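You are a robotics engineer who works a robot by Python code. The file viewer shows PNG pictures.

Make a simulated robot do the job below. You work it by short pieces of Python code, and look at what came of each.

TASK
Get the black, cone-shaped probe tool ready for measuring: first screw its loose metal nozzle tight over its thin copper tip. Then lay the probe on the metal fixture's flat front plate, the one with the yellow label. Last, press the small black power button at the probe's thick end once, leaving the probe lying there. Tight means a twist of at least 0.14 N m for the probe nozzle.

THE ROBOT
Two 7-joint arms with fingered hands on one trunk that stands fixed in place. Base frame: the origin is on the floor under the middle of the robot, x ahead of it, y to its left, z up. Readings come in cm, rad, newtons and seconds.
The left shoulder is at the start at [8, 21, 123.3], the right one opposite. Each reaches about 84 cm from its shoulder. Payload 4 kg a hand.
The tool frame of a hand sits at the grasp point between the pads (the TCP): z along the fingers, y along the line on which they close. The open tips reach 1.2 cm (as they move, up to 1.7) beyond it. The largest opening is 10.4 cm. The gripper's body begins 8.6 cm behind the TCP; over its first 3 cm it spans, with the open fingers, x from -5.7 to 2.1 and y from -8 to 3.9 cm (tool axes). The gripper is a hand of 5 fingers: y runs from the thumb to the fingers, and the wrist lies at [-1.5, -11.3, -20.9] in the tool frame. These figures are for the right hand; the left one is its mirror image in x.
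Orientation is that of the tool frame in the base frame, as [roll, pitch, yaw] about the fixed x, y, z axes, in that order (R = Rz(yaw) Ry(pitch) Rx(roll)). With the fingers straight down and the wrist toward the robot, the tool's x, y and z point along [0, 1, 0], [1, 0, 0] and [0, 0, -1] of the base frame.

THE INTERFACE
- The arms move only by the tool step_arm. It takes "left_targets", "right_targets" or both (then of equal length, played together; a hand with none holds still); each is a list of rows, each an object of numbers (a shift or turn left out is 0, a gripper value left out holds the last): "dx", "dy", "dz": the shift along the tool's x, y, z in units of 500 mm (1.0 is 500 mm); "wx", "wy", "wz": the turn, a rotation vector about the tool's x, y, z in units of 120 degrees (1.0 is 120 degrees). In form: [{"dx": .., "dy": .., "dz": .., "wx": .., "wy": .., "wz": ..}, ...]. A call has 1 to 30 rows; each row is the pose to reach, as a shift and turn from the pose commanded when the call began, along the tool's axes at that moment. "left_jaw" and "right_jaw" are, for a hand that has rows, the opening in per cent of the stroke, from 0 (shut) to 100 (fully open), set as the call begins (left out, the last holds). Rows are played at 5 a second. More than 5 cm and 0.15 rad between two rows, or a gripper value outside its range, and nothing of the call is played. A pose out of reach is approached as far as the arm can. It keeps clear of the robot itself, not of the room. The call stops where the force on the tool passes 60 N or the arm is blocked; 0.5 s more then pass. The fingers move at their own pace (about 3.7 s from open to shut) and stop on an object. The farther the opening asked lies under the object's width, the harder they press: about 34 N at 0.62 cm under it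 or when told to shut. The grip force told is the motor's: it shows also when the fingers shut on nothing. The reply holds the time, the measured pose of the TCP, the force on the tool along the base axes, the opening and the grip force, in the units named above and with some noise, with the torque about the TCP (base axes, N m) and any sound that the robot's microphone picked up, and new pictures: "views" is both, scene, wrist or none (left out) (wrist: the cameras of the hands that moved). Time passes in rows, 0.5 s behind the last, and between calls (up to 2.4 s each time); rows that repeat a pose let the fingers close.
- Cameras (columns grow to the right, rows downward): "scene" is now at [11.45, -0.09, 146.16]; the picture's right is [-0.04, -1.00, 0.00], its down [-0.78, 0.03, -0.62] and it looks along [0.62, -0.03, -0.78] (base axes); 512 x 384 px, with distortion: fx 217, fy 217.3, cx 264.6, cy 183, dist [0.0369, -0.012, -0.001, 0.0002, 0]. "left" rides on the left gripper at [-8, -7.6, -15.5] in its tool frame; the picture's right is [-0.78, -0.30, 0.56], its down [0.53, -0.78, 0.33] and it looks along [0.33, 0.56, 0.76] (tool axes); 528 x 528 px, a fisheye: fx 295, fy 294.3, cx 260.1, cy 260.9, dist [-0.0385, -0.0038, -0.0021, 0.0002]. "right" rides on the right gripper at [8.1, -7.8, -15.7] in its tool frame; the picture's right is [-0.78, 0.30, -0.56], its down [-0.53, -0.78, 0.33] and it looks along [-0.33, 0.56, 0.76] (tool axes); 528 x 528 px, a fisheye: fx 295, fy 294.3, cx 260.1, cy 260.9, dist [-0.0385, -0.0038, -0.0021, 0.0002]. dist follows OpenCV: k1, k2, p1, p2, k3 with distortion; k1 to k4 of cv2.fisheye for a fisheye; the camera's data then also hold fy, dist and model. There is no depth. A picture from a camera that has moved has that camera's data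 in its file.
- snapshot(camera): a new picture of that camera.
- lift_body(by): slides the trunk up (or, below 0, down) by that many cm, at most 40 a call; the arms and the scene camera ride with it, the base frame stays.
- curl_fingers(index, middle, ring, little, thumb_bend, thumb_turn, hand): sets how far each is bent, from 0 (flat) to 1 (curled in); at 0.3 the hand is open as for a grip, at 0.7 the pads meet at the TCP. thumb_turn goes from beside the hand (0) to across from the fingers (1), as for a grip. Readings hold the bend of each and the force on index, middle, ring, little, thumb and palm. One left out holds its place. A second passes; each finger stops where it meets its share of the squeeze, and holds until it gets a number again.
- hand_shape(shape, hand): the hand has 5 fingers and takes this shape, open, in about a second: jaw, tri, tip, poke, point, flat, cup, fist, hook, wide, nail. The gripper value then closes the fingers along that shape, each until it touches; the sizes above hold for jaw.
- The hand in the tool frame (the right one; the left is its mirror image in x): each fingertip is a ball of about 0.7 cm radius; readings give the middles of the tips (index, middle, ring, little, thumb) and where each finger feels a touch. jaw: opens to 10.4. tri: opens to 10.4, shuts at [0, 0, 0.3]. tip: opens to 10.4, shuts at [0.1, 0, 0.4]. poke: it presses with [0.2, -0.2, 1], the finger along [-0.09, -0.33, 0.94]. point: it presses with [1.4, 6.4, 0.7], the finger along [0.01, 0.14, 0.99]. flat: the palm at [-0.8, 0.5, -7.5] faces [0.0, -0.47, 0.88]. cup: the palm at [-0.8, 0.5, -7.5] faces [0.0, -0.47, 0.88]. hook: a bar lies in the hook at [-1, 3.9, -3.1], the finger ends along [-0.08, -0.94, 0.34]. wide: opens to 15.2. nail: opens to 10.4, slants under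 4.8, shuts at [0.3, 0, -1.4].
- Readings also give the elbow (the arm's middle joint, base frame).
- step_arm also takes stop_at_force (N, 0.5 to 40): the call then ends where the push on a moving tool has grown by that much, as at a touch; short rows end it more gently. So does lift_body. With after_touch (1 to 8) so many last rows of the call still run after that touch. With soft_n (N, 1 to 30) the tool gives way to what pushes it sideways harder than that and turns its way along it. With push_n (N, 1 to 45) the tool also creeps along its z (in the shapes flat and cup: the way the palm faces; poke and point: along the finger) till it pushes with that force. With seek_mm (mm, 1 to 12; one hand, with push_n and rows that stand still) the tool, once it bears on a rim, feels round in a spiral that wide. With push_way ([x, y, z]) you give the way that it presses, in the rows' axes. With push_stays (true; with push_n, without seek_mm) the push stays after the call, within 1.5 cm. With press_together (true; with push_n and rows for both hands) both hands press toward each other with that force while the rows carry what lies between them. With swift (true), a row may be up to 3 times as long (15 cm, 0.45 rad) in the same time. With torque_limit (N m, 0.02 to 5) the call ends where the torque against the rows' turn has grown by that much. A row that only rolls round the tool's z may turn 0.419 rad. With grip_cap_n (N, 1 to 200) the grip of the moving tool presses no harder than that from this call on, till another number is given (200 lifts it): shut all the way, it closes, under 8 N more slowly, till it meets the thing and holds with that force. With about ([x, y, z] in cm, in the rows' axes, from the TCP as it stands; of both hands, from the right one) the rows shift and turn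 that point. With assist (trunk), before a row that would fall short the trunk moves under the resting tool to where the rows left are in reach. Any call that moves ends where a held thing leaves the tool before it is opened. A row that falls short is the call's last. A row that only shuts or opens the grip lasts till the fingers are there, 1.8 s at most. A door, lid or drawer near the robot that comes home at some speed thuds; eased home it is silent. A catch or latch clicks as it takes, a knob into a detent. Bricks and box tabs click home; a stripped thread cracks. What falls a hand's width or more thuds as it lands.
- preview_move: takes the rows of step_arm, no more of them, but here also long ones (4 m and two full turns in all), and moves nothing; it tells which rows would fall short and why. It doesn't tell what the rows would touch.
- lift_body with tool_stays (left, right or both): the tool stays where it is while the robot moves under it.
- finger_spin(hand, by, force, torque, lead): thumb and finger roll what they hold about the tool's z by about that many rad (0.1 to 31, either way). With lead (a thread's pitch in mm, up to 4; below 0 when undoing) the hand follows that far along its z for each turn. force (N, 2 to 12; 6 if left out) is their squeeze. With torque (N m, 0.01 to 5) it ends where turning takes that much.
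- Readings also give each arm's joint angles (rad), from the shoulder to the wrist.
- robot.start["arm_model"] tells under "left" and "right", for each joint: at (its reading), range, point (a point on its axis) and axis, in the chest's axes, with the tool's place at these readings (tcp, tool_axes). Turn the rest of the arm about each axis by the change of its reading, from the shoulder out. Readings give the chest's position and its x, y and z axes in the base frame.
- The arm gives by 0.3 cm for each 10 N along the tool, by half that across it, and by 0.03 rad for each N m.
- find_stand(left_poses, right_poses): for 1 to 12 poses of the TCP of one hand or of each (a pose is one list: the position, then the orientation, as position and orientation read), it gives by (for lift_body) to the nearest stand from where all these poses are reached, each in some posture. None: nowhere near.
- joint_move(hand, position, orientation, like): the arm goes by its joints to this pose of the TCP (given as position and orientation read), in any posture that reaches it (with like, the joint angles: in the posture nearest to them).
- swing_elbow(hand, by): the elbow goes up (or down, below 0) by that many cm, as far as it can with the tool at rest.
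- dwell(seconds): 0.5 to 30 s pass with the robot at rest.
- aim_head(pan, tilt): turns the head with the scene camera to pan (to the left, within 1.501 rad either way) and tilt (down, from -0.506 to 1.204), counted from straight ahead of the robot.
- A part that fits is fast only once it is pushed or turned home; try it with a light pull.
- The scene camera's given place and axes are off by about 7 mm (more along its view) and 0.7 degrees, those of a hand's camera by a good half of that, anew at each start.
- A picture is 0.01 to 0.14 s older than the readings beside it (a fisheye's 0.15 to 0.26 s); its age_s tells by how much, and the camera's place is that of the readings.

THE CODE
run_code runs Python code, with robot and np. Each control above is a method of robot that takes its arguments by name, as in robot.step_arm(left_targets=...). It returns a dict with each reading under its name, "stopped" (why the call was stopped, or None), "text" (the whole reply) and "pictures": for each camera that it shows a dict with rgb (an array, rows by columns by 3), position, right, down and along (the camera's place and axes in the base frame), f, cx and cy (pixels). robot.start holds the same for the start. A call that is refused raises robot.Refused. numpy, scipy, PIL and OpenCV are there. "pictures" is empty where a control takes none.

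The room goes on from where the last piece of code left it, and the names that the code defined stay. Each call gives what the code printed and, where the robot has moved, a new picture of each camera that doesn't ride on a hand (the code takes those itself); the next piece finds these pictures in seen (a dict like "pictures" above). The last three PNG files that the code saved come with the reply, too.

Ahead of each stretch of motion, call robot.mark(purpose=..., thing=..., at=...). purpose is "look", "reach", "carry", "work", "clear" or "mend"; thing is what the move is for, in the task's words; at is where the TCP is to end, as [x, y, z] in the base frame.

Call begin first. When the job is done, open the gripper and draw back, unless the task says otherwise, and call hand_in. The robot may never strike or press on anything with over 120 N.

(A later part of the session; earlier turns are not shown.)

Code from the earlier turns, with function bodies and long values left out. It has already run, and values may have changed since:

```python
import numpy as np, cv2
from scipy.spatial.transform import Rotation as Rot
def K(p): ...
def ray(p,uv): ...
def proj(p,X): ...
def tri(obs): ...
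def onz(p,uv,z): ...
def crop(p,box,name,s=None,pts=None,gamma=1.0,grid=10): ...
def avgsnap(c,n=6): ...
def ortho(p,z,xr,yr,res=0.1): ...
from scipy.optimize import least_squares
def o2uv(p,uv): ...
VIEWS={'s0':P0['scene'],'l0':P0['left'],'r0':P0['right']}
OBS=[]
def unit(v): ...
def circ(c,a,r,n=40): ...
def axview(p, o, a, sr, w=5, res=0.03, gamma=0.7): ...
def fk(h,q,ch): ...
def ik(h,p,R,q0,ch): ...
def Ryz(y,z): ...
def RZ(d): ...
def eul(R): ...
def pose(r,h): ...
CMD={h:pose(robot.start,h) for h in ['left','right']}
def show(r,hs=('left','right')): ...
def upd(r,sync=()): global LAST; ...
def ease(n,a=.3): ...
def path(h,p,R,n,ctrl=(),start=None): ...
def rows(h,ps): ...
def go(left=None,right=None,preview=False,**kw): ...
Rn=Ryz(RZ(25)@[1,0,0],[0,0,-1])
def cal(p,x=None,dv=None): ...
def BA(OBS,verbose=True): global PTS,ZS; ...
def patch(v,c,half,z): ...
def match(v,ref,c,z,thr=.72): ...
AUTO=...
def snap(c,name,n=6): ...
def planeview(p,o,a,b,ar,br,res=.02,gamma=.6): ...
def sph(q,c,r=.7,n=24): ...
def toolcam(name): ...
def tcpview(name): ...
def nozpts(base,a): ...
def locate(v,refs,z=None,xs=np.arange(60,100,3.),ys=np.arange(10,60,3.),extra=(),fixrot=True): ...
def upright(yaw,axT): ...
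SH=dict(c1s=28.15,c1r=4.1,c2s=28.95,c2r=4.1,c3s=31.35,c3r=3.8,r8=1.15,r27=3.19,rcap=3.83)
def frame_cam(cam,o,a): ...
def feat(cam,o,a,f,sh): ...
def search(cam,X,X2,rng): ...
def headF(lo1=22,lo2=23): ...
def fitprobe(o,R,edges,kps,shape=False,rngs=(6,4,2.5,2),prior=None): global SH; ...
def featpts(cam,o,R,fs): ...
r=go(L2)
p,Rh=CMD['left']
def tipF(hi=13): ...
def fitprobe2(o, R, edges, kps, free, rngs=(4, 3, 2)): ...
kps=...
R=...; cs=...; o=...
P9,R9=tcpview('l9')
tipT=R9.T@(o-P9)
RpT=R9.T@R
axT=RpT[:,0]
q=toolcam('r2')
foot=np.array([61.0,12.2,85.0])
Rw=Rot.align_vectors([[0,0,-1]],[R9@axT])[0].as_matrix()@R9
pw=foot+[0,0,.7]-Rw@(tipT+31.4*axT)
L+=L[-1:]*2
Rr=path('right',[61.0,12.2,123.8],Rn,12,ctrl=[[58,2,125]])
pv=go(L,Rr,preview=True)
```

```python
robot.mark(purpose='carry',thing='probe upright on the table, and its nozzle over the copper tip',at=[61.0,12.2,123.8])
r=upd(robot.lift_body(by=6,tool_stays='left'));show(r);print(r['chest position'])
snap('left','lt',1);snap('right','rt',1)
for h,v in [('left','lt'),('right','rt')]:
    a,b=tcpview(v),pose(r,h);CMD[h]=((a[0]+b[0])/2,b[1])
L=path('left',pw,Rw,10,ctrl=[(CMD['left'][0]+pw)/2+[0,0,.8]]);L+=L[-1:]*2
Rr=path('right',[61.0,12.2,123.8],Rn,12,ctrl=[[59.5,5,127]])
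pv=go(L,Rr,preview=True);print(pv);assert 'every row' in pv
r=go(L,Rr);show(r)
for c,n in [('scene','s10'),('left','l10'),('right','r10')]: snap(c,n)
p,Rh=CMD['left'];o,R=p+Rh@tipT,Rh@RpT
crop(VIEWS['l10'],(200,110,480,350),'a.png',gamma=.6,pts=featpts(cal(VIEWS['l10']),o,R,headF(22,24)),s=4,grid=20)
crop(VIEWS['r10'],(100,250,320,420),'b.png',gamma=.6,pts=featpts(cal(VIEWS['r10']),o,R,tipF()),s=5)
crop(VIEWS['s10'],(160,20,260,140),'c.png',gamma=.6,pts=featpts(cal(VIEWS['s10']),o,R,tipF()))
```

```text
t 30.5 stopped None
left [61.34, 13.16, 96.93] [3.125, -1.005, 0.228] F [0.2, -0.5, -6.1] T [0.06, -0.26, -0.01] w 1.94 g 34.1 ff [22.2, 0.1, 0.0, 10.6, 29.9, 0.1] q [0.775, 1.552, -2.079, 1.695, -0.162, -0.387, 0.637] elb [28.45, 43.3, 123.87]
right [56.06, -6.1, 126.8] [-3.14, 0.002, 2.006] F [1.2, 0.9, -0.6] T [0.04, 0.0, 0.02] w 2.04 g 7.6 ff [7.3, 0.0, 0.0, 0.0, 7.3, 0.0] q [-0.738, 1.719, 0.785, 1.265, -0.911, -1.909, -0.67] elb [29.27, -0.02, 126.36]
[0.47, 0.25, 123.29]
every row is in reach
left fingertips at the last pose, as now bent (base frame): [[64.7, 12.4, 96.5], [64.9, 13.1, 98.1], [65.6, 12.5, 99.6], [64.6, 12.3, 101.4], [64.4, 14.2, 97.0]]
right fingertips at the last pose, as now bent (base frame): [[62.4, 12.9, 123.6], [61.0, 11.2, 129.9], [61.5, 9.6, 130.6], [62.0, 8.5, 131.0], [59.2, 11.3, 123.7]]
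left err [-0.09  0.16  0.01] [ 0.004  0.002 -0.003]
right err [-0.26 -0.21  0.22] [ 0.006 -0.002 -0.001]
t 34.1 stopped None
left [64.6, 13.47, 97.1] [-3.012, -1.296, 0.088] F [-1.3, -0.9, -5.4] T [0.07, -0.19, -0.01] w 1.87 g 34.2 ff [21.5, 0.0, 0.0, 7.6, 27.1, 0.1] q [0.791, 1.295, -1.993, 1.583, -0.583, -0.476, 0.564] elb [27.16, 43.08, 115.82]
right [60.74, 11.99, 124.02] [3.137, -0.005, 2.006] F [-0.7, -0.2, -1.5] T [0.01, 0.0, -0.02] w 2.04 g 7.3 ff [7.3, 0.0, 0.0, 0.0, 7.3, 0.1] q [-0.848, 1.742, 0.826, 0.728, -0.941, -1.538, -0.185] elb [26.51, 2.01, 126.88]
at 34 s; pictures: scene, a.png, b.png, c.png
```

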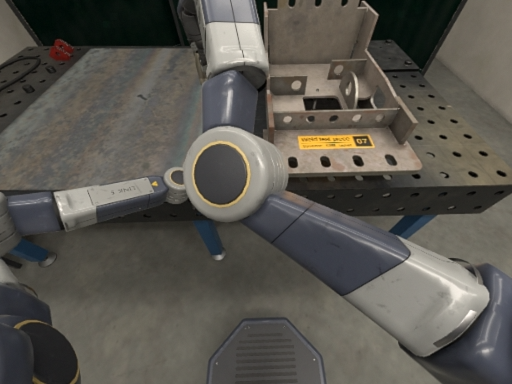

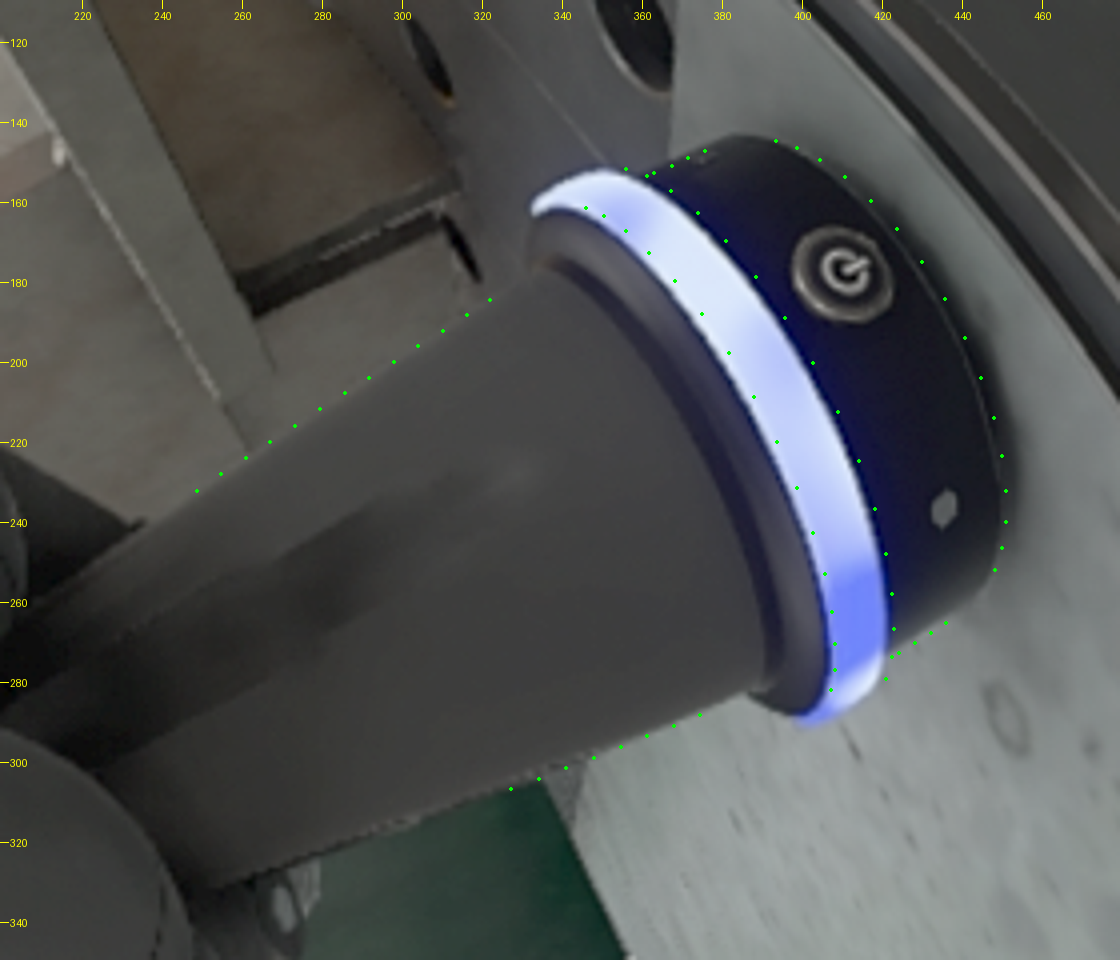

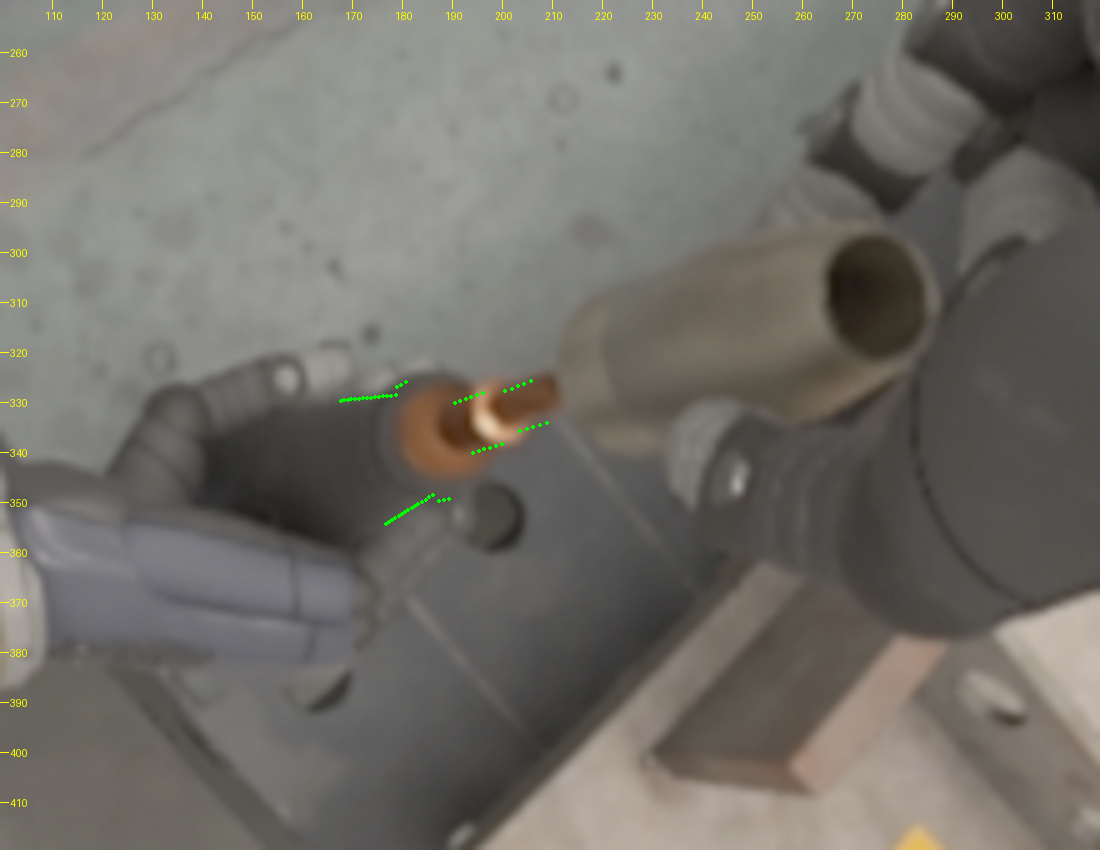

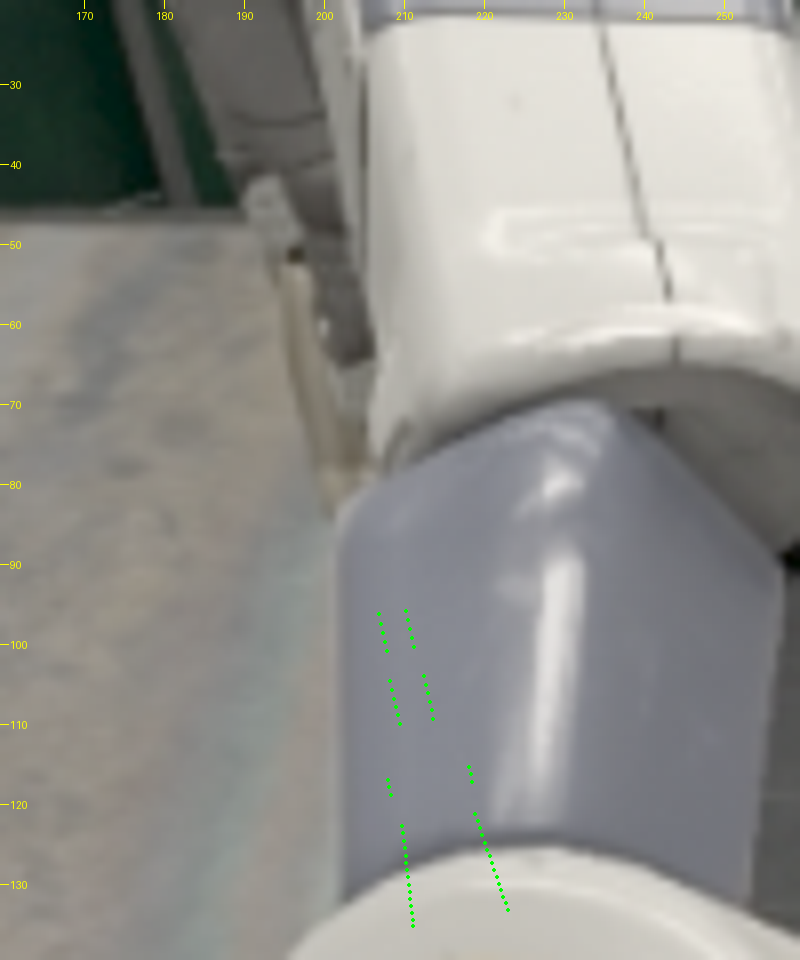

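```python
robot.mark(purpose='carry',thing='probe, braced upright on the table',at=[float(v) for v in pw-[0,0,.7]])
way=[float(v) for v in CMD['left'][1].T@[0,0,-1]]
r=go([CMD['left']]*7,push_n=9,push_way=way,push_stays=True);print(r['text'])
for c,n in [('left','l11'),('right','r11')]: snap(c,n)
locate('r11',['r9','r2'],xs=np.arange(62,100,3.),ys=np.arange(18,60,3.))
crop(VIEWS['r11'],(165,285,300,360),'a.png',gamma=.6,s=9)
crop(VIEWS['l11'],(200,110,480,350),'b.png',gamma=.6,s=4,grid=20)
```

```text
left err [-0.15 -0.12 -0.41] [ 0.004  0.002 -0.002]
time_s: 35.7
left_position: [64.54, 13.19, 96.68]
left_orientation: [-3.011, -1.296, 0.088]
left_contact_force: [-0.4, -1.6, 2.5]
left_mean force: [-0.74, -0.53, 1.13]
left_still pressing with: 9
left_wrist_torque: [0.06, -0.07, 0.04]
left_width: 1.83
left_gripper_force: 34.3
left_shape: jaw
left_bend: [0.7, 0.72, 0.69, 0.7, 0.62, 1.0]
left_finger forces: [23.4, 0.0, 0.0, 9.3, 28.9, 0.0]
left_fingertips: [[-0.47, 1.09, 0.1], [1.04, 0.33, -0.04], [2.66, 0.9, -0.05], [4.26, 1.02, -1.4], [0.13, -1.06, -0.1]]
left_touch: [[-0.89, 2.58, -3.93], -, -, [4.89, 1.66, -5.93], [-0.11, -2.15, -3.13]]
left_joint angles: [0.792, 1.276, -1.991, 1.569, -0.6, -0.468, 0.564]
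left_elbow: [26.96, 43.0, 115.19]
right_position: [60.76, 12.0, 124.0]
right_orientation: [3.137, -0.005, 2.006]
right_contact_force: [-0.3, -0.5, -0.3]
right_mean force: [0.22, -0.08, -0.55]
right_wrist_torque: [-0.01, -0.01, -0.01]
right_width: 2.04
right_gripper_force: 7.3
right_shape: tip
right_bend: [0.61, 1.0, 1.0, 1.0, 0.63, 1.0]
right_finger forces: [7.3, 0.0, 0.1, 0.0, 7.3, 0.0]
right_fingertips: [[0.09, 1.72, 0.42], [-0.88, -0.3, -5.88], [-2.4, -0.51, -6.68], [-3.75, -0.56, -7.08], [-0.03, -1.89, 0.23]]
right_touch: [[-0.02, 1.31, 0.4], -, -, -, [0.13, -1.46, 0.22]]
right_joint angles: [-0.845, 1.742, 0.827, 0.723, -0.941, -1.534, -0.183]
right_elbow: [26.91, 2.4, 127.22]
left joints allow a turn about the tool's z of: [0.873, -3.142]
trunk travel left (down, up): [-60.8, 23.2]
chest position: [0.2, 0.07, 123.21]
chest axes: [[1.0, -0.0001, -0.0026], [0.0001, 1.0, -0.0012], [0.0026, 0.0012, 1.0]]
head pan, tilt: [-0.04, 0.899]
r11 227 dv [-0.03  -0.011 -0.059  0.    -0.     0.   ] med 0.1
at 36 s; pictures: scene, a.png, b.png
```

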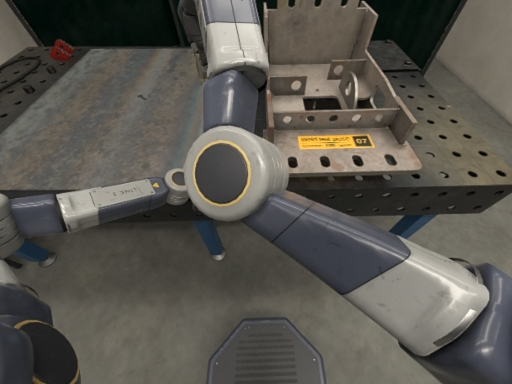

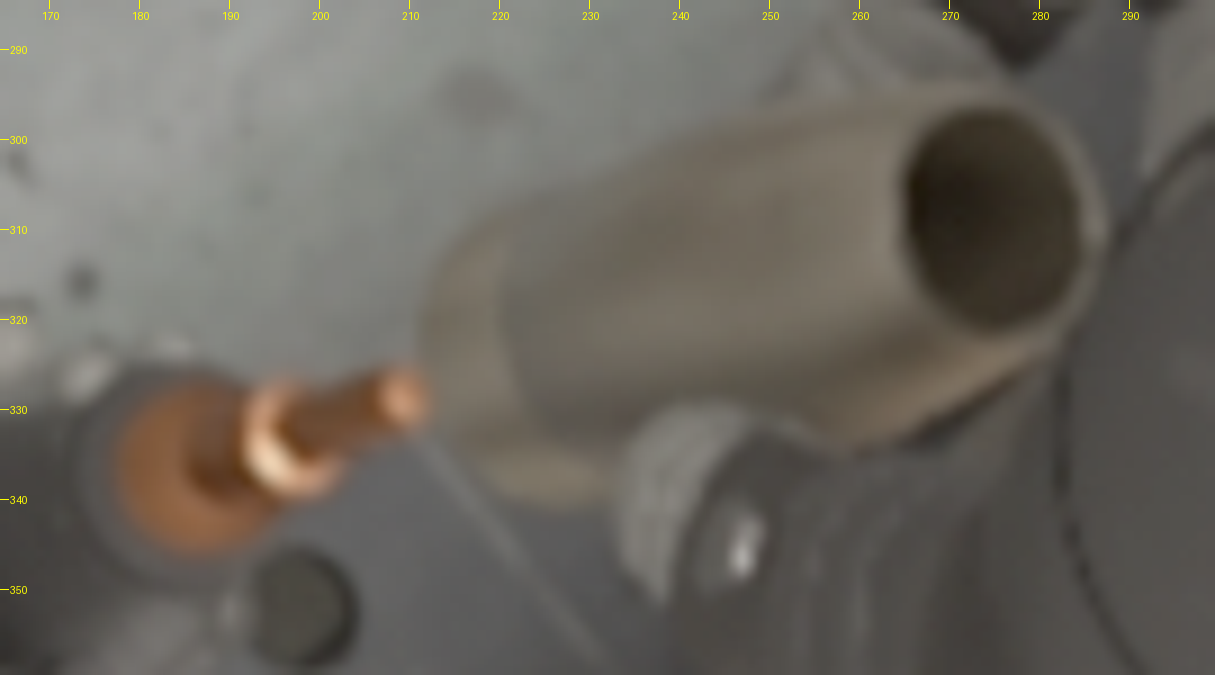

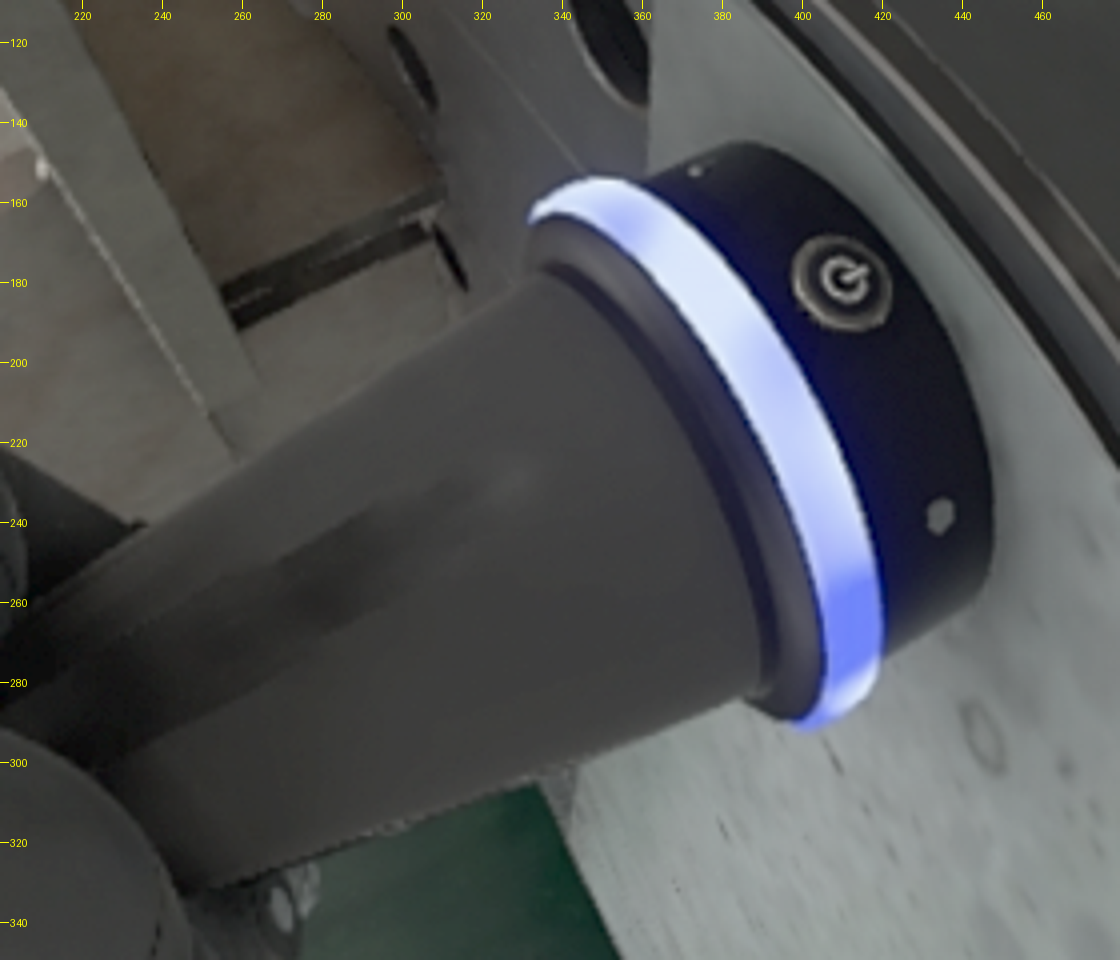

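```python
NS=dict(hr=.75,br=1.25,sr=1.3,L=6.6)
def nozF(ns): return [('c',(0,ns['hr']),np.arange(0,360,10.)),('c',(ns['L'],ns['br']),np.arange(-85,86,6.)),('l',ns['sr'],np.arange(3,5.3,.3),NSIDE)]
def fitnoz(cams,o,a,ns,fixaxis=False,rngs=(4,2.5,2),zs=.03):
    z0=o[2]
    for rng in rngs:
        M=[(c,i,*search(c,*feat(c,o,a,f,SH),rng)) for c in cams for i,f in enumerate(nozF(ns))]
        def un(x):
            if fixaxis: return o+x[:3],a,dict(ns,hr=ns['hr']+x[3],br=ns['br']+x[4],sr=ns['sr']+x[5],L=ns['L']+x[6])
            return o+x[:3],unit(a+[x[3],x[4],0]),ns
        def res(x):
            o2,a2,n2=un(x);F=nozF(n2)
            return np.concatenate([x/1,[(o2[2]-z0)/zs]]+[(((proj(c,feat(c,o2,a2,F[i],SH)[0])-u)*n).sum(1)/.7)[ok] for c,i,u,n,ok in M])
        s=least_squares(res,np.zeros(7 if fixaxis else 5),loss='soft_l1');o,a,ns=un(s.x)
    print('med',np.median(abs(s.fun)).round(2),o.round(2),a.round(3),{k:round(float(v),2) for k,v in ns.items()})
    return o,a,ns
c3=cal(VIEWS['r3']);dn=np.array([0,0,-1.]);nt=PTS[('free','noz_top')]
NSIDE=1 if proj(c3,feat(c3,nt,dn,('l',1.3,np.array([4.]),1),SH)[0])[0,1]<320 else -1
on,an,NS=fitnoz([c3],nt,dn,NS,True)
P3,R3=tcpview('r3');topT=R3.T@(on-P3);print('r3 in tool',topT,R3.T@an)
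for v in ['r4','r5','r9','r11']:
    print(v);oT,aT,_=fitnoz([toolcam(v)],topT,np.array([0,0,1.]),NS)
c11=cal(VIEWS['r11']);P11,R11=tcpview('r11');print(P11,CMD['right'][0])
for uv,s in [((209.3,328.9),.1),((197.9,333.2),2.75),((187.8,336),5.3),((185.3,336.8),6.3)]: print(s,onz(c11,uv,116.6-s).round(2))
print('nozzle base now',P11+R11@(oT+NS['L']*aT),'axis',R11@aT)
p,Rh=tcpview('l11')
o,R,cs,D=fitprobe2(p+Rh@tipT,Rh@RpT,[('l11',headF(22,24))],[('l11','button',(410.3,179),.5),('l11','screw',(434.3,238.3),.5),('r11',(.1,0,0),(209.3,328.9),.5),('r11',(2.75,0,0),(197.9,333.2),.5)],{'l11':.12})
q=toolcam('r11')
crop(VIEWS['r11'],(165,285,300,360),'a.png',gamma=.6,s=9,pts=proj(q,np.vstack([feat(q,oT,aT,f,SH)[0] for f in nozF(NS)])))
```

```text
med 0.28 [68.28 12.95 91.61] [ 0.  0. -1.] {'hr': 0.81, 'br': 1.41, 'sr': 1.38, 'L': 6.56}
r3 in tool [-0.14503886  0.08539385 -1.93400893] [-0.00038997  0.00591465  0.99998243]
r4
med 0.33 [-0.2   0.17 -1.95] [ 0.006 -0.002  1.   ] {'hr': 0.81, 'br': 1.41, 'sr': 1.38, 'L': 6.56}
r5
med 0.27 [-0.23  0.26 -1.96] [-0.006 -0.002  1.   ] {'hr': 0.81, 'br': 1.41, 'sr': 1.38, 'L': 6.56}
r9
med 0.28 [-0.17  0.07 -1.96] [-0.002  0.035  0.999] {'hr': 0.81, 'br': 1.41, 'sr': 1.38, 'L': 6.56}
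r11
med 0.39 [-0.16  0.09 -1.91] [-0.     0.025  1.   ] {'hr': 0.81, 'br': 1.41, 'sr': 1.38, 'L': 6.56}
[ 60.77964155  12.07663725 123.93694613] [ 61.   12.2 123.8]
0.1 [ 60.9   12.22 116.5 ]
2.75 [ 60.86  12.2  113.85]
5.3 [ 60.8   12.28 111.3 ]
6.3 [ 60.88  12.26 110.3 ]
nozzle base now [ 61.09275184  12.06015204 119.29171378] axis [ 0.02577714  0.01581128 -0.99954267]
med 0.21 kp [[0.1, 0.2], [0.2, -0.5], [-0.0, 0.0], [0.1, -0.2]] {'l11': array([-0.32, -0.04, -0.04])}
tip [ 60.97  12.19 116.44] axis [-0.0064 -0.0032 -1.    ] foot [60.77 12.09 85.04] btn dir [-0.998  0.062  0.006]
at 36 s; pictures: a.png
```

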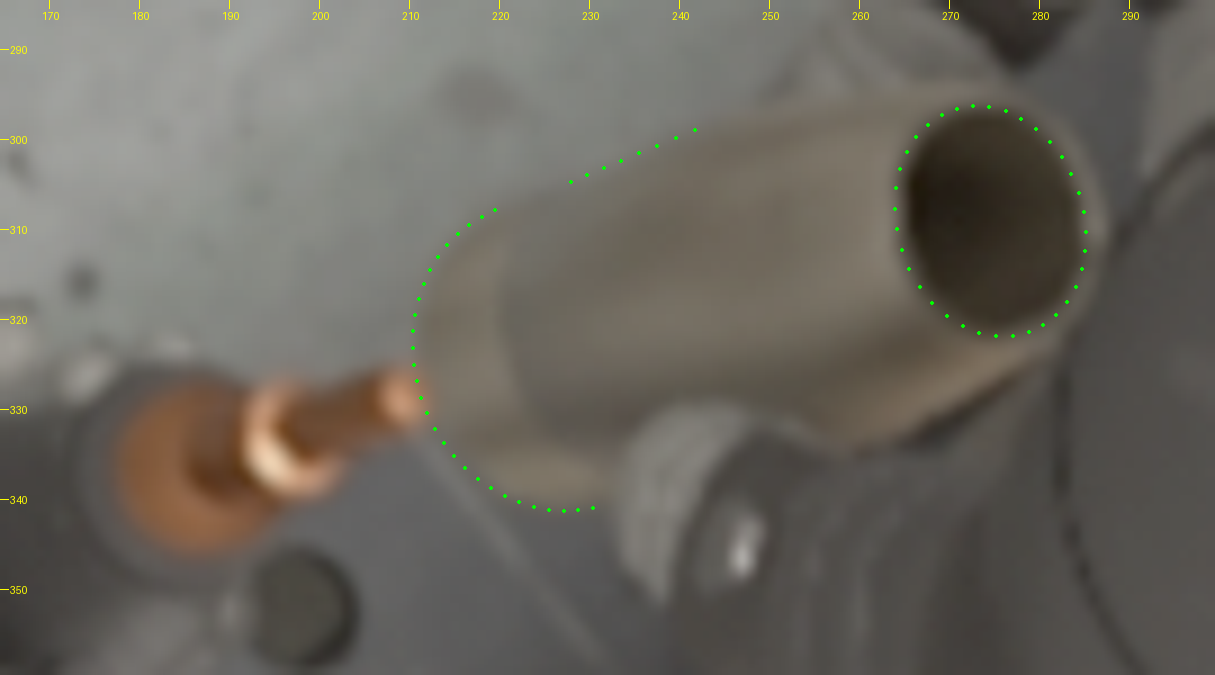

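```python
CMD['right']=(P11,R11)
pa=unit([-.005,-.002,-1]);baseT=oT+NS['L']*aT
Rs=Rot.align_vectors([pa],[R11@aT])[0].as_matrix()@R11
ptip=np.array([60.91,12.22,116.5])
at=lambda s:ptip+s*pa-Rs@baseT
Rr=path('right',at(-.8),Rs,4,ctrl=[at(-2)])+[(at(s),Rs) for s in np.arange(-.3,4.3,.5)]
robot.mark(purpose='carry',thing='metal nozzle over the copper tip',at=[float(v) for v in at(5.3)])
r=go(right=Rr,stop_at_force=3);show(r);print(r['right_fingertips'])
snap('right','r12');q=toolcam('r12');oT2,aT2,_=fitnoz([q],oT,aT,NS)
crop(VIEWS['r12'],(180,280,315,360),'a.png',gamma=.6,s=9,pts=proj(q,np.vstack([feat(q,oT2,aT2,f,SH)[0] for f in nozF(NS)])))
```

```text
right err [0.04 0.13 0.24] [-0.001 -0.001  0.003]
t 39.4 stopped None
left [64.56, 13.2, 96.69] [-3.008, -1.297, 0.084] F [-0.8, -0.7, 2.7] T [0.17, -0.06, -0.02] w 1.93 g 34.1 ff [21.9, 0.0, 0.1, 9.8, 29.0, 0.0] q [0.791, 1.278, -1.993, 1.569, -0.599, -0.471, 0.56] elb [27.2, 42.62, 115.27]
right [60.76, 12.44, 117.19] [-3.111, 0.001, 2.009] F [-0.6, 1.0, -0.2] T [-0.04, 0.0, 0.0] w 2.04 g 7.6 ff [7.4, 0.0, 0.1, 0.1, 7.3, 0.0] q [-0.876, 1.592, 0.843, 0.819, -0.897, -1.491, -0.209] elb [25.92, 3.02, 122.44]
[[0.09, 1.72, 0.42], [-0.88, -0.3, -5.88], [-2.4, -0.51, -6.68], [-3.75, -0.56, -7.08], [-0.03, -1.89, 0.23]]
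med 0.29 [-0.16  0.12 -1.9 ] [-0.002  0.024  1.   ] {'hr': 0.81, 'br': 1.41, 'sr': 1.38, 'L': 6.56}
at 39 s; pictures: scene, a.png
```

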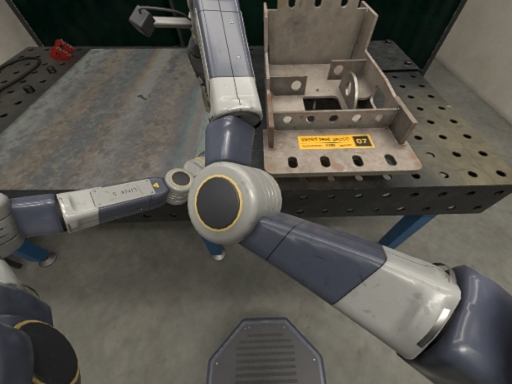

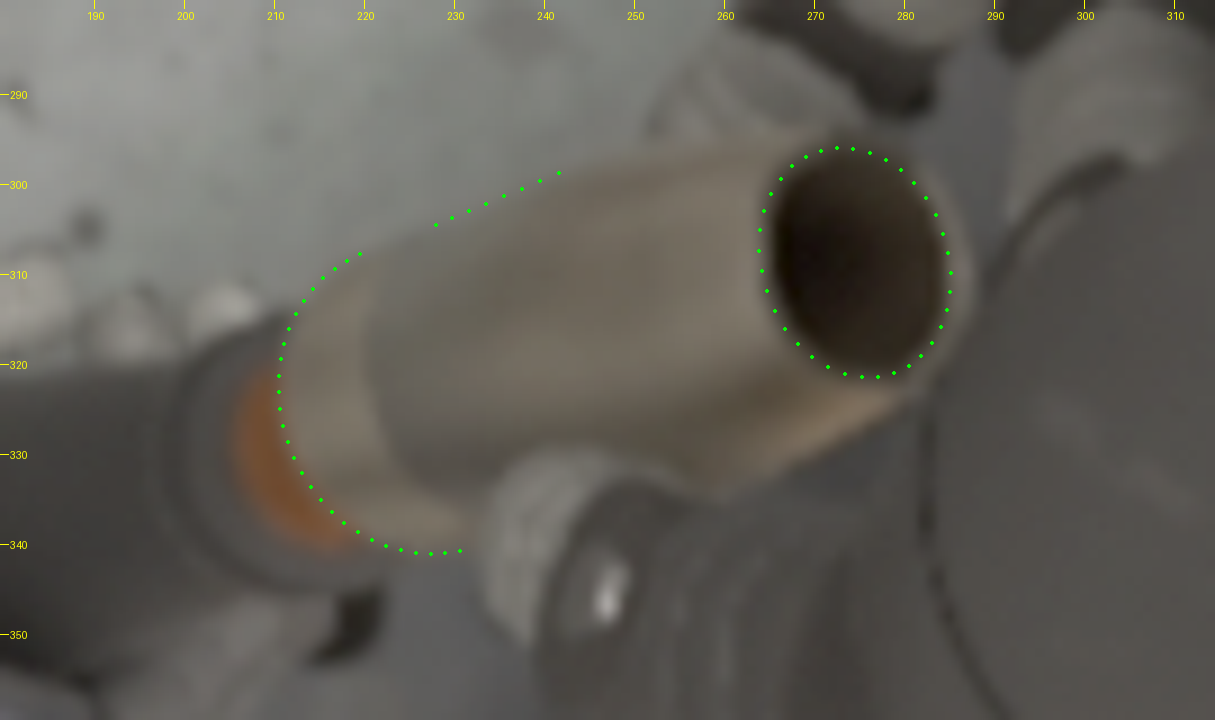

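```python
def collar(v,zc,show_=True,r=1.36):
    q=toolcam(v);c=np.array([-.2,.2,zc]);a=unit([0,.025,1])
    for rng in (3,2,2):
        f=('c',(0,r),np.arange(-100,101,6.));u,n,ok=search(q,*feat(q,c,a,f,SH),rng)
        s=least_squares(lambda x:np.r_[((proj(q,feat(q,c+[x[0],x[1],0],a,('c',(0,r+x[2]),f[2]),SH)[0])-u)*n).sum(1)[ok],x[2]/.05],np.zeros(3),loss='soft_l1')
        c=c+[s.x[0],s.x[1],0];r+=s.x[2]
    print('collar',c.round(2),round(r,2));return c,r
locate('r12',['r11','r2'],xs=np.arange(62,100,3.),ys=np.arange(18,60,3.));P12,R12=tcpview('r12');print(P12,CMD['right'][0])
cT=R12.T@(ptip+6.3*pa-P12);print('expected collar in tool',cT,'nozzle axis there',oT2+aT2*(cT[2]-oT2[2]))
c,rc=collar('r12',cT[2])
pts=np.vstack([circ(c,aT2,rc,24),circ(c+1.2*aT2,aT2,rc,12),circ(c-.1*aT2,aT2,.88,24)])
crop(VIEWS['r12'],(185,295,255,360),'a.png',gamma=.5,s=14,pts=proj(q,pts))
```

```text
r12 282 dv [-0.033  0.145 -0.162 -0.001  0.     0.002] med 0.07
[ 60.81898503  12.46072643 117.05487084] [ 60.71898652  12.310894   116.95169819]
expected collar in tool [-0.25640058  0.15547715  6.85316013] nozzle axis there [-0.17746181  0.33094517  6.85057945]
collar [-0.27  0.17  6.85] 1.44
at 39 s; pictures: a.png
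```

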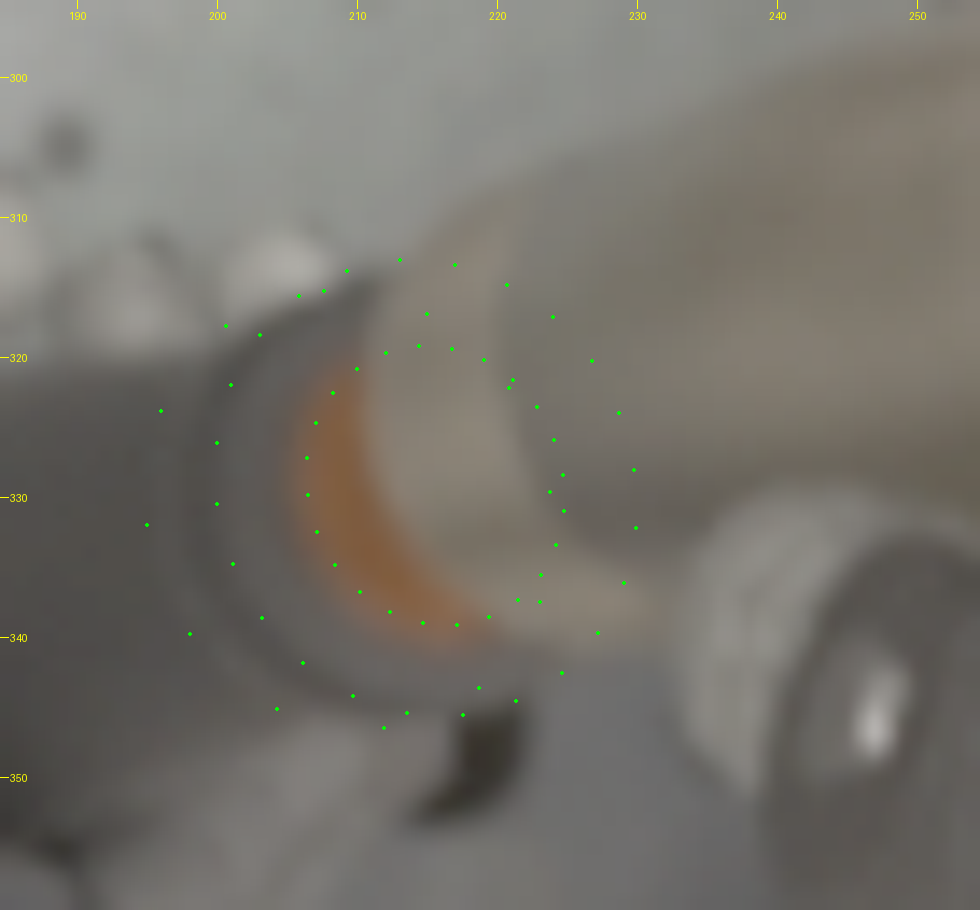

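```python
CMD['right']=(P12,R12)
tgt=(P12+R12@np.array([-.09,-.15,.3]),R12)
robot.mark(purpose='work',thing='seat the metal nozzle on its thread',at=[float(v) for v in at(5.4)])
r=go(right=[tgt]*8,push_n=3,push_way=[0,.025,1]);print(r['text'])
def look(v,box=(180,280,315,360)):
    global oT2,aT2
    snap('right',v);q=toolcam(v);oT2,aT2,_=fitnoz([q],oT2,aT2,NS,zs=.3)
    locate(v,['r11','r12'],xs=np.arange(62,100,4.),ys=np.arange(18,60,4.));P_,R_=tcpview(v)
    b=P_+R_@(oT2+NS['L']*aT2);print('tcp',P_.round(2),'base',b.round(2),'s',round((b-ptip)@pa,2),'axis',(R_@aT2).round(3))
    cT=R_.T@(ptip+6.3*pa-P_)
    crop(VIEWS[v],box,'a.png',gamma=.55,s=9,pts=proj(q,np.vstack([feat(q,oT2,aT2,f,SH)[0][::2] for f in nozF(NS)]+[feat(q,cT,R_.T@pa,('c',(0,1.44),np.arange(-90,91,20.)),SH)[0]])))
    return P_,R_
P13,R13=look('r13')
```

```text
right err [ 0.13  0.04 -1.04] [-0.001 -0.     0.002]
time_s: 41.5
left_position: [64.55, 13.19, 96.69]
left_orientation: [-3.009, -1.295, 0.085]
left_contact_force: [0.4, -0.9, 3.8]
left_mean force: [-0.97, -0.28, 2.89]
left_still pressing with: 9
left_wrist_torque: [0.12, -0.02, 0.0]
left_width: 1.88
left_gripper_force: 34.1
left_shape: jaw
left_bend: [0.7, 0.72, 0.69, 0.7, 0.62, 1.0]
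left_finger forces: [21.4, 0.1, 0.0, 9.3, 28.6, 0.1]
left_fingertips: [[-0.47, 1.18, 0.08], [1.04, 0.33, -0.04], [2.66, 0.9, -0.05], [4.18, 1.11, -1.31], [-0.05, -0.89, -0.14]]
left_touch: [[-1.0, 2.69, -4.13], -, -, [4.84, 1.83, -5.97], [-0.11, -2.0, -3.14]]
left_joint angles: [0.791, 1.276, -1.991, 1.569, -0.599, -0.469, 0.562]
left_elbow: [27.23, 42.9, 115.58]
right_position: [60.84, 12.35, 115.72]
right_orientation: [-3.111, 0.001, 2.011]
right_contact_force: [-0.5, -0.6, -0.7]
right_mean force: [-0.17, -0.11, -0.61]
right_wrist_torque: [0.02, 0.0, 0.0]
right_width: 2.15
right_gripper_force: 7.4
right_shape: tip
right_bend: [0.6, 1.0, 1.0, 1.0, 0.62, 1.0]
right_finger forces: [7.7, 0.0, 0.0, 0.1, 7.6, 0.1]
right_fingertips: [[-0.08, 1.95, 0.32], [-0.88, -0.3, -5.88], [-2.4, -0.51, -6.68], [-3.75, -0.56, -7.08], [-0.08, -1.77, 0.27]]
right_touch: [[-0.06, 1.4, 0.43], -, -, -, [0.11, -1.17, 0.28]]
right_joint angles: [-0.885, 1.557, 0.846, 0.848, -0.885, -1.478, -0.222]
right_elbow: [26.04, 3.1, 121.55]
right joints allow a turn about the tool's z of: [1.047, -1.047]
trunk travel left (down, up): [-60.8, 23.2]
chest position: [0.2, 0.09, 123.21]
chest axes: [[1.0, 0.0, -0.0025], [0.0, 1.0, -0.0013], [0.0025, 0.0013, 1.0]]
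head pan, tilt: [-0.04, 0.899]
med 0.29 [-0.26  0.21 -1.74] [0.007 0.022 1.   ] {'hr': 0.81, 'br': 1.41, 'sr': 1.38, 'L': 6.56}
r13 216 dv [ 0.013 -0.086  0.122 -0.001 -0.     0.   ] med 0.07
tcp [ 60.81  12.3  115.83] base [ 61.08  12.2  111.  ] s 5.5 axis [-0.012  0.003 -1.   ]
at 41 s; pictures: scene, a.png
```

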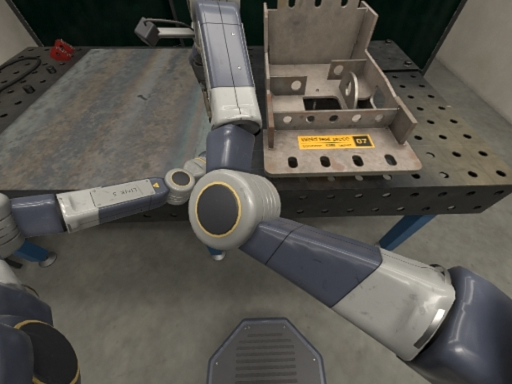

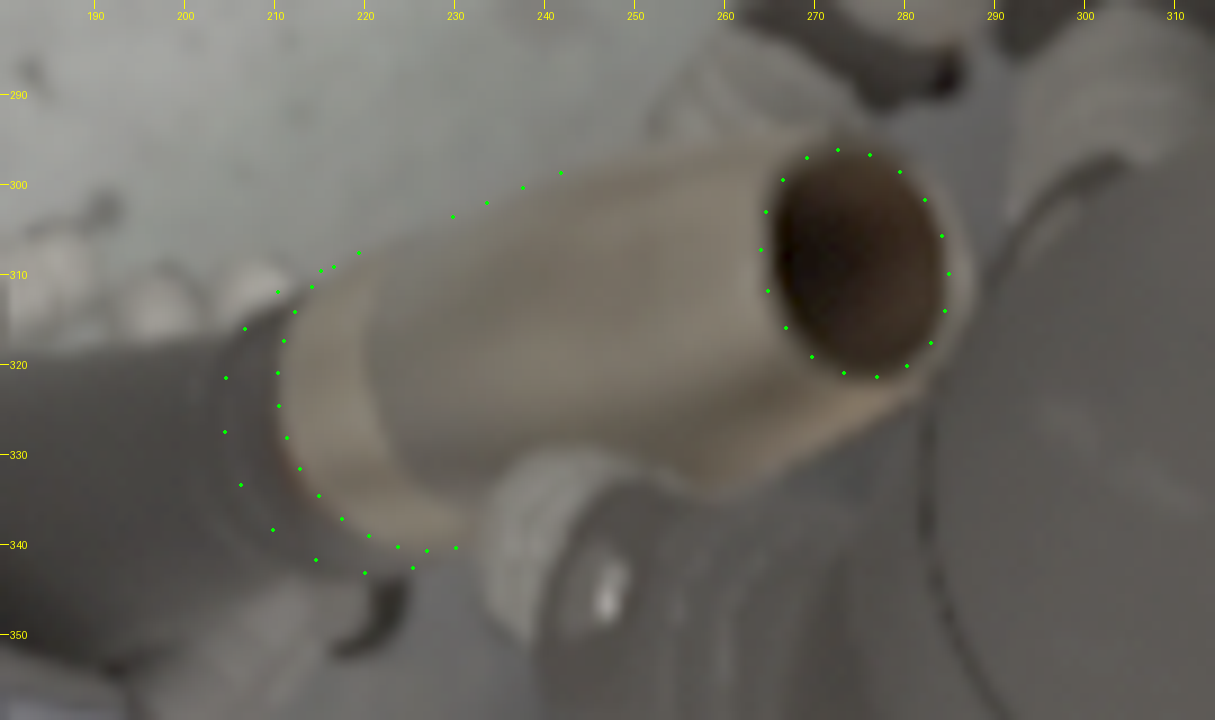

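```python
def look(v,box=(180,280,315,360),zs=.03,ztop=None):
    global oT2,aT2
    if ztop is not None: oT2=oT2+aT2*(ztop-oT2[2])
    snap('right',v);q=toolcam(v);oT2,aT2,_=fitnoz([q],oT2,aT2,NS,zs=zs)
    locate(v,['r11','r12'],xs=np.arange(62,100,4.),ys=np.arange(18,60,4.));P_,R_=tcpview(v)
    b=P_+R_@(oT2+NS['L']*aT2);print('tcp',P_.round(2),'base',b.round(2),'s',round((b-ptip)@pa,2),'axis',(R_@aT2).round(3))
    cT=R_.T@(ptip+6.3*pa-P_)
    crop(VIEWS[v],box,'a.png',gamma=.55,s=9,pts=proj(q,np.vstack([feat(q,oT2,aT2,f,SH)[0][::2] for f in nozF(NS)]+[feat(q,cT,R_.T@pa,('c',(0,1.44),np.arange(-90,91,20.)),SH)[0]])))
    return P_,R_
def brief(r,keys=('time','stop','sound','position','force','torque','width','touch','tips','allow','press')):
    skip=('chest','head','trunk','elbow','bend','shape','joint angles')
    print('\n'.join(l for l in r['text'].split('\n') if not any(k in l.split(':')[0] for k in skip)))
r=go(right=[CMD['right']]*6,push_n=3.5,push_way=[0,.025,1]);brief(r)
P14,R14=look('r14',ztop=-1.9)
```

```text
right err [-0.05 -0.17 -0.73] [ 0.001 -0.002 -0.002]
time_s: 43.0
left_position: [64.59, 13.22, 96.7]
left_orientation: [-3.001, -1.296, 0.078]
left_contact_force: [-0.8, -0.6, 4.1]
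left_mean force: [-0.84, 0.02, 3.01]
left_still pressing with: 9
left_wrist_torque: [0.13, 0.0, 0.0]
left_width: 1.84
left_gripper_force: 34.1
left_finger forces: [22.2, 0.0, 0.1, 8.4, 29.0, 0.0]
left_fingertips: [[-0.64, 1.2, 0.19], [1.04, 0.33, -0.04], [2.66, 0.9, -0.05], [4.27, 0.97, -1.5], [-0.05, -0.89, -0.14]]
left_touch: [[-1.0, 2.67, -3.97], -, -, [4.9, 1.67, -5.92], [-0.18, -1.99, -3.03]]
right_position: [60.79, 12.18, 114.99]
right_orientation: [-3.113, 0.001, 2.009]
right_contact_force: [-0.5, -1.2, -0.7]
right_mean force: [0.11, 0.29, -0.7]
right_wrist_torque: [0.04, -0.06, -0.02]
right_width: 2.15
right_gripper_force: 7.5
right_finger forces: [7.4, 0.1, 0.0, 0.1, 7.6, 0.1]
right_fingertips: [[-0.08, 1.95, 0.32], [-0.88, -0.3, -5.88], [-2.4, -0.51, -6.68], [-3.75, -0.56, -7.08], [-0.08, -1.77, 0.27]]
right_touch: [[-0.14, 1.46, 0.34], -, -, -, [0.02, -1.43, 0.36]]
right joints allow a turn about the tool's z of: [1.047, -1.047]
med 0.52 [-0.21  0.37 -1.9 ] [-0.01  -0.005  1.   ] {'hr': 0.81, 'br': 1.41, 'sr': 1.38, 'L': 6.56}
r14 216 dv [-0.085  0.038  0.122 -0.     0.     0.   ] med 0.07
tcp [ 60.72  12.33 115.04] base [ 61.02  12.16 110.37] s 6.13 axis [-0.027 -0.023 -0.999]
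at 43 s; pictures: scene, a.png
```

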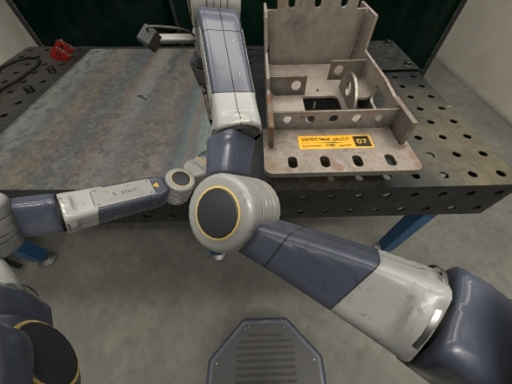

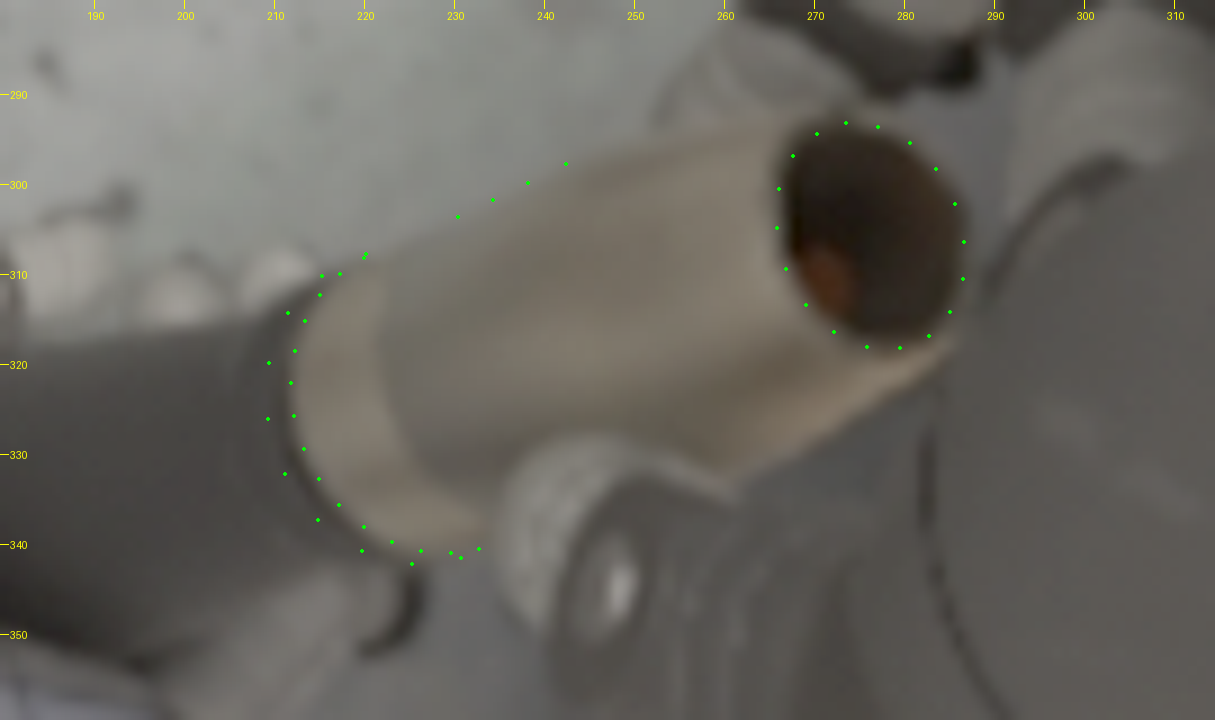

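```python
robot.mark(purpose='work',thing='screw the metal nozzle onto the probe',at=[60.75,12.3,114.6])
r=upd(robot.finger_spin(hand='right',by=6.3,force=6,torque=0.07,lead=1.5),sync=('right',));brief(r)
P15,R15=look('r15',zs=.1)
```

```text
time_s: 63.5
left_position: [64.59, 13.23, 96.72]
left_orientation: [-3.003, -1.297, 0.081]
left_contact_force: [-0.3, 0.2, 4.4]
left_still pressing with: 9
left_wrist_torque: [0.11, -0.01, -0.02]
left_width: 1.86
left_gripper_force: 33.8
left_finger forces: [22.3, 0.1, 0.0, 9.5, 29.9, 0.1]
left_fingertips: [[-0.62, 1.11, 0.14], [1.04, 0.33, -0.04], [2.66, 0.9, -0.05], [4.23, 1.08, -1.45], [-0.05, -0.89, -0.14]]
left_touch: [[-0.99, 2.72, -3.94], -, -, [4.94, 1.68, -5.96], [-0.24, -2.02, -3.12]]
right_position: [60.84, 12.2, 114.81]
right_orientation: [-3.111, 0.001, 2.009]
right_contact_force: [-0.4, 0.6, -0.2]
right_wrist_torque: [-0.04, 0.04, -0.02]
right_width: 2.76
right_gripper_force: 0.0
right_finger forces: [0.1, 0.0, 0.0, 0.0, 0.1, 0.0]
right_fingertips: [[0.6, 2.25, 0.4], [-0.77, -0.33, -5.12], [-2.54, -0.57, -5.87], [-3.59, -0.63, -6.52], [-0.69, -2.13, 0.29]]
fingers rolled: 6.37
strokes: 10
med 0.34 [-0.45  0.21 -1.57] [0.02  0.019 1.   ] {'hr': 0.81, 'br': 1.41, 'sr': 1.38, 'L': 6.56}
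r15 216 dv [-0.013  0.064  0.065 -0.    -0.    -0.   ] med 0.06
tcp [ 60.77  12.33 114.81] base [ 61.08  12.12 109.81] s 6.69 axis [-0.018  0.013 -1.   ]
at 63 s; pictures: scene, a.png
```

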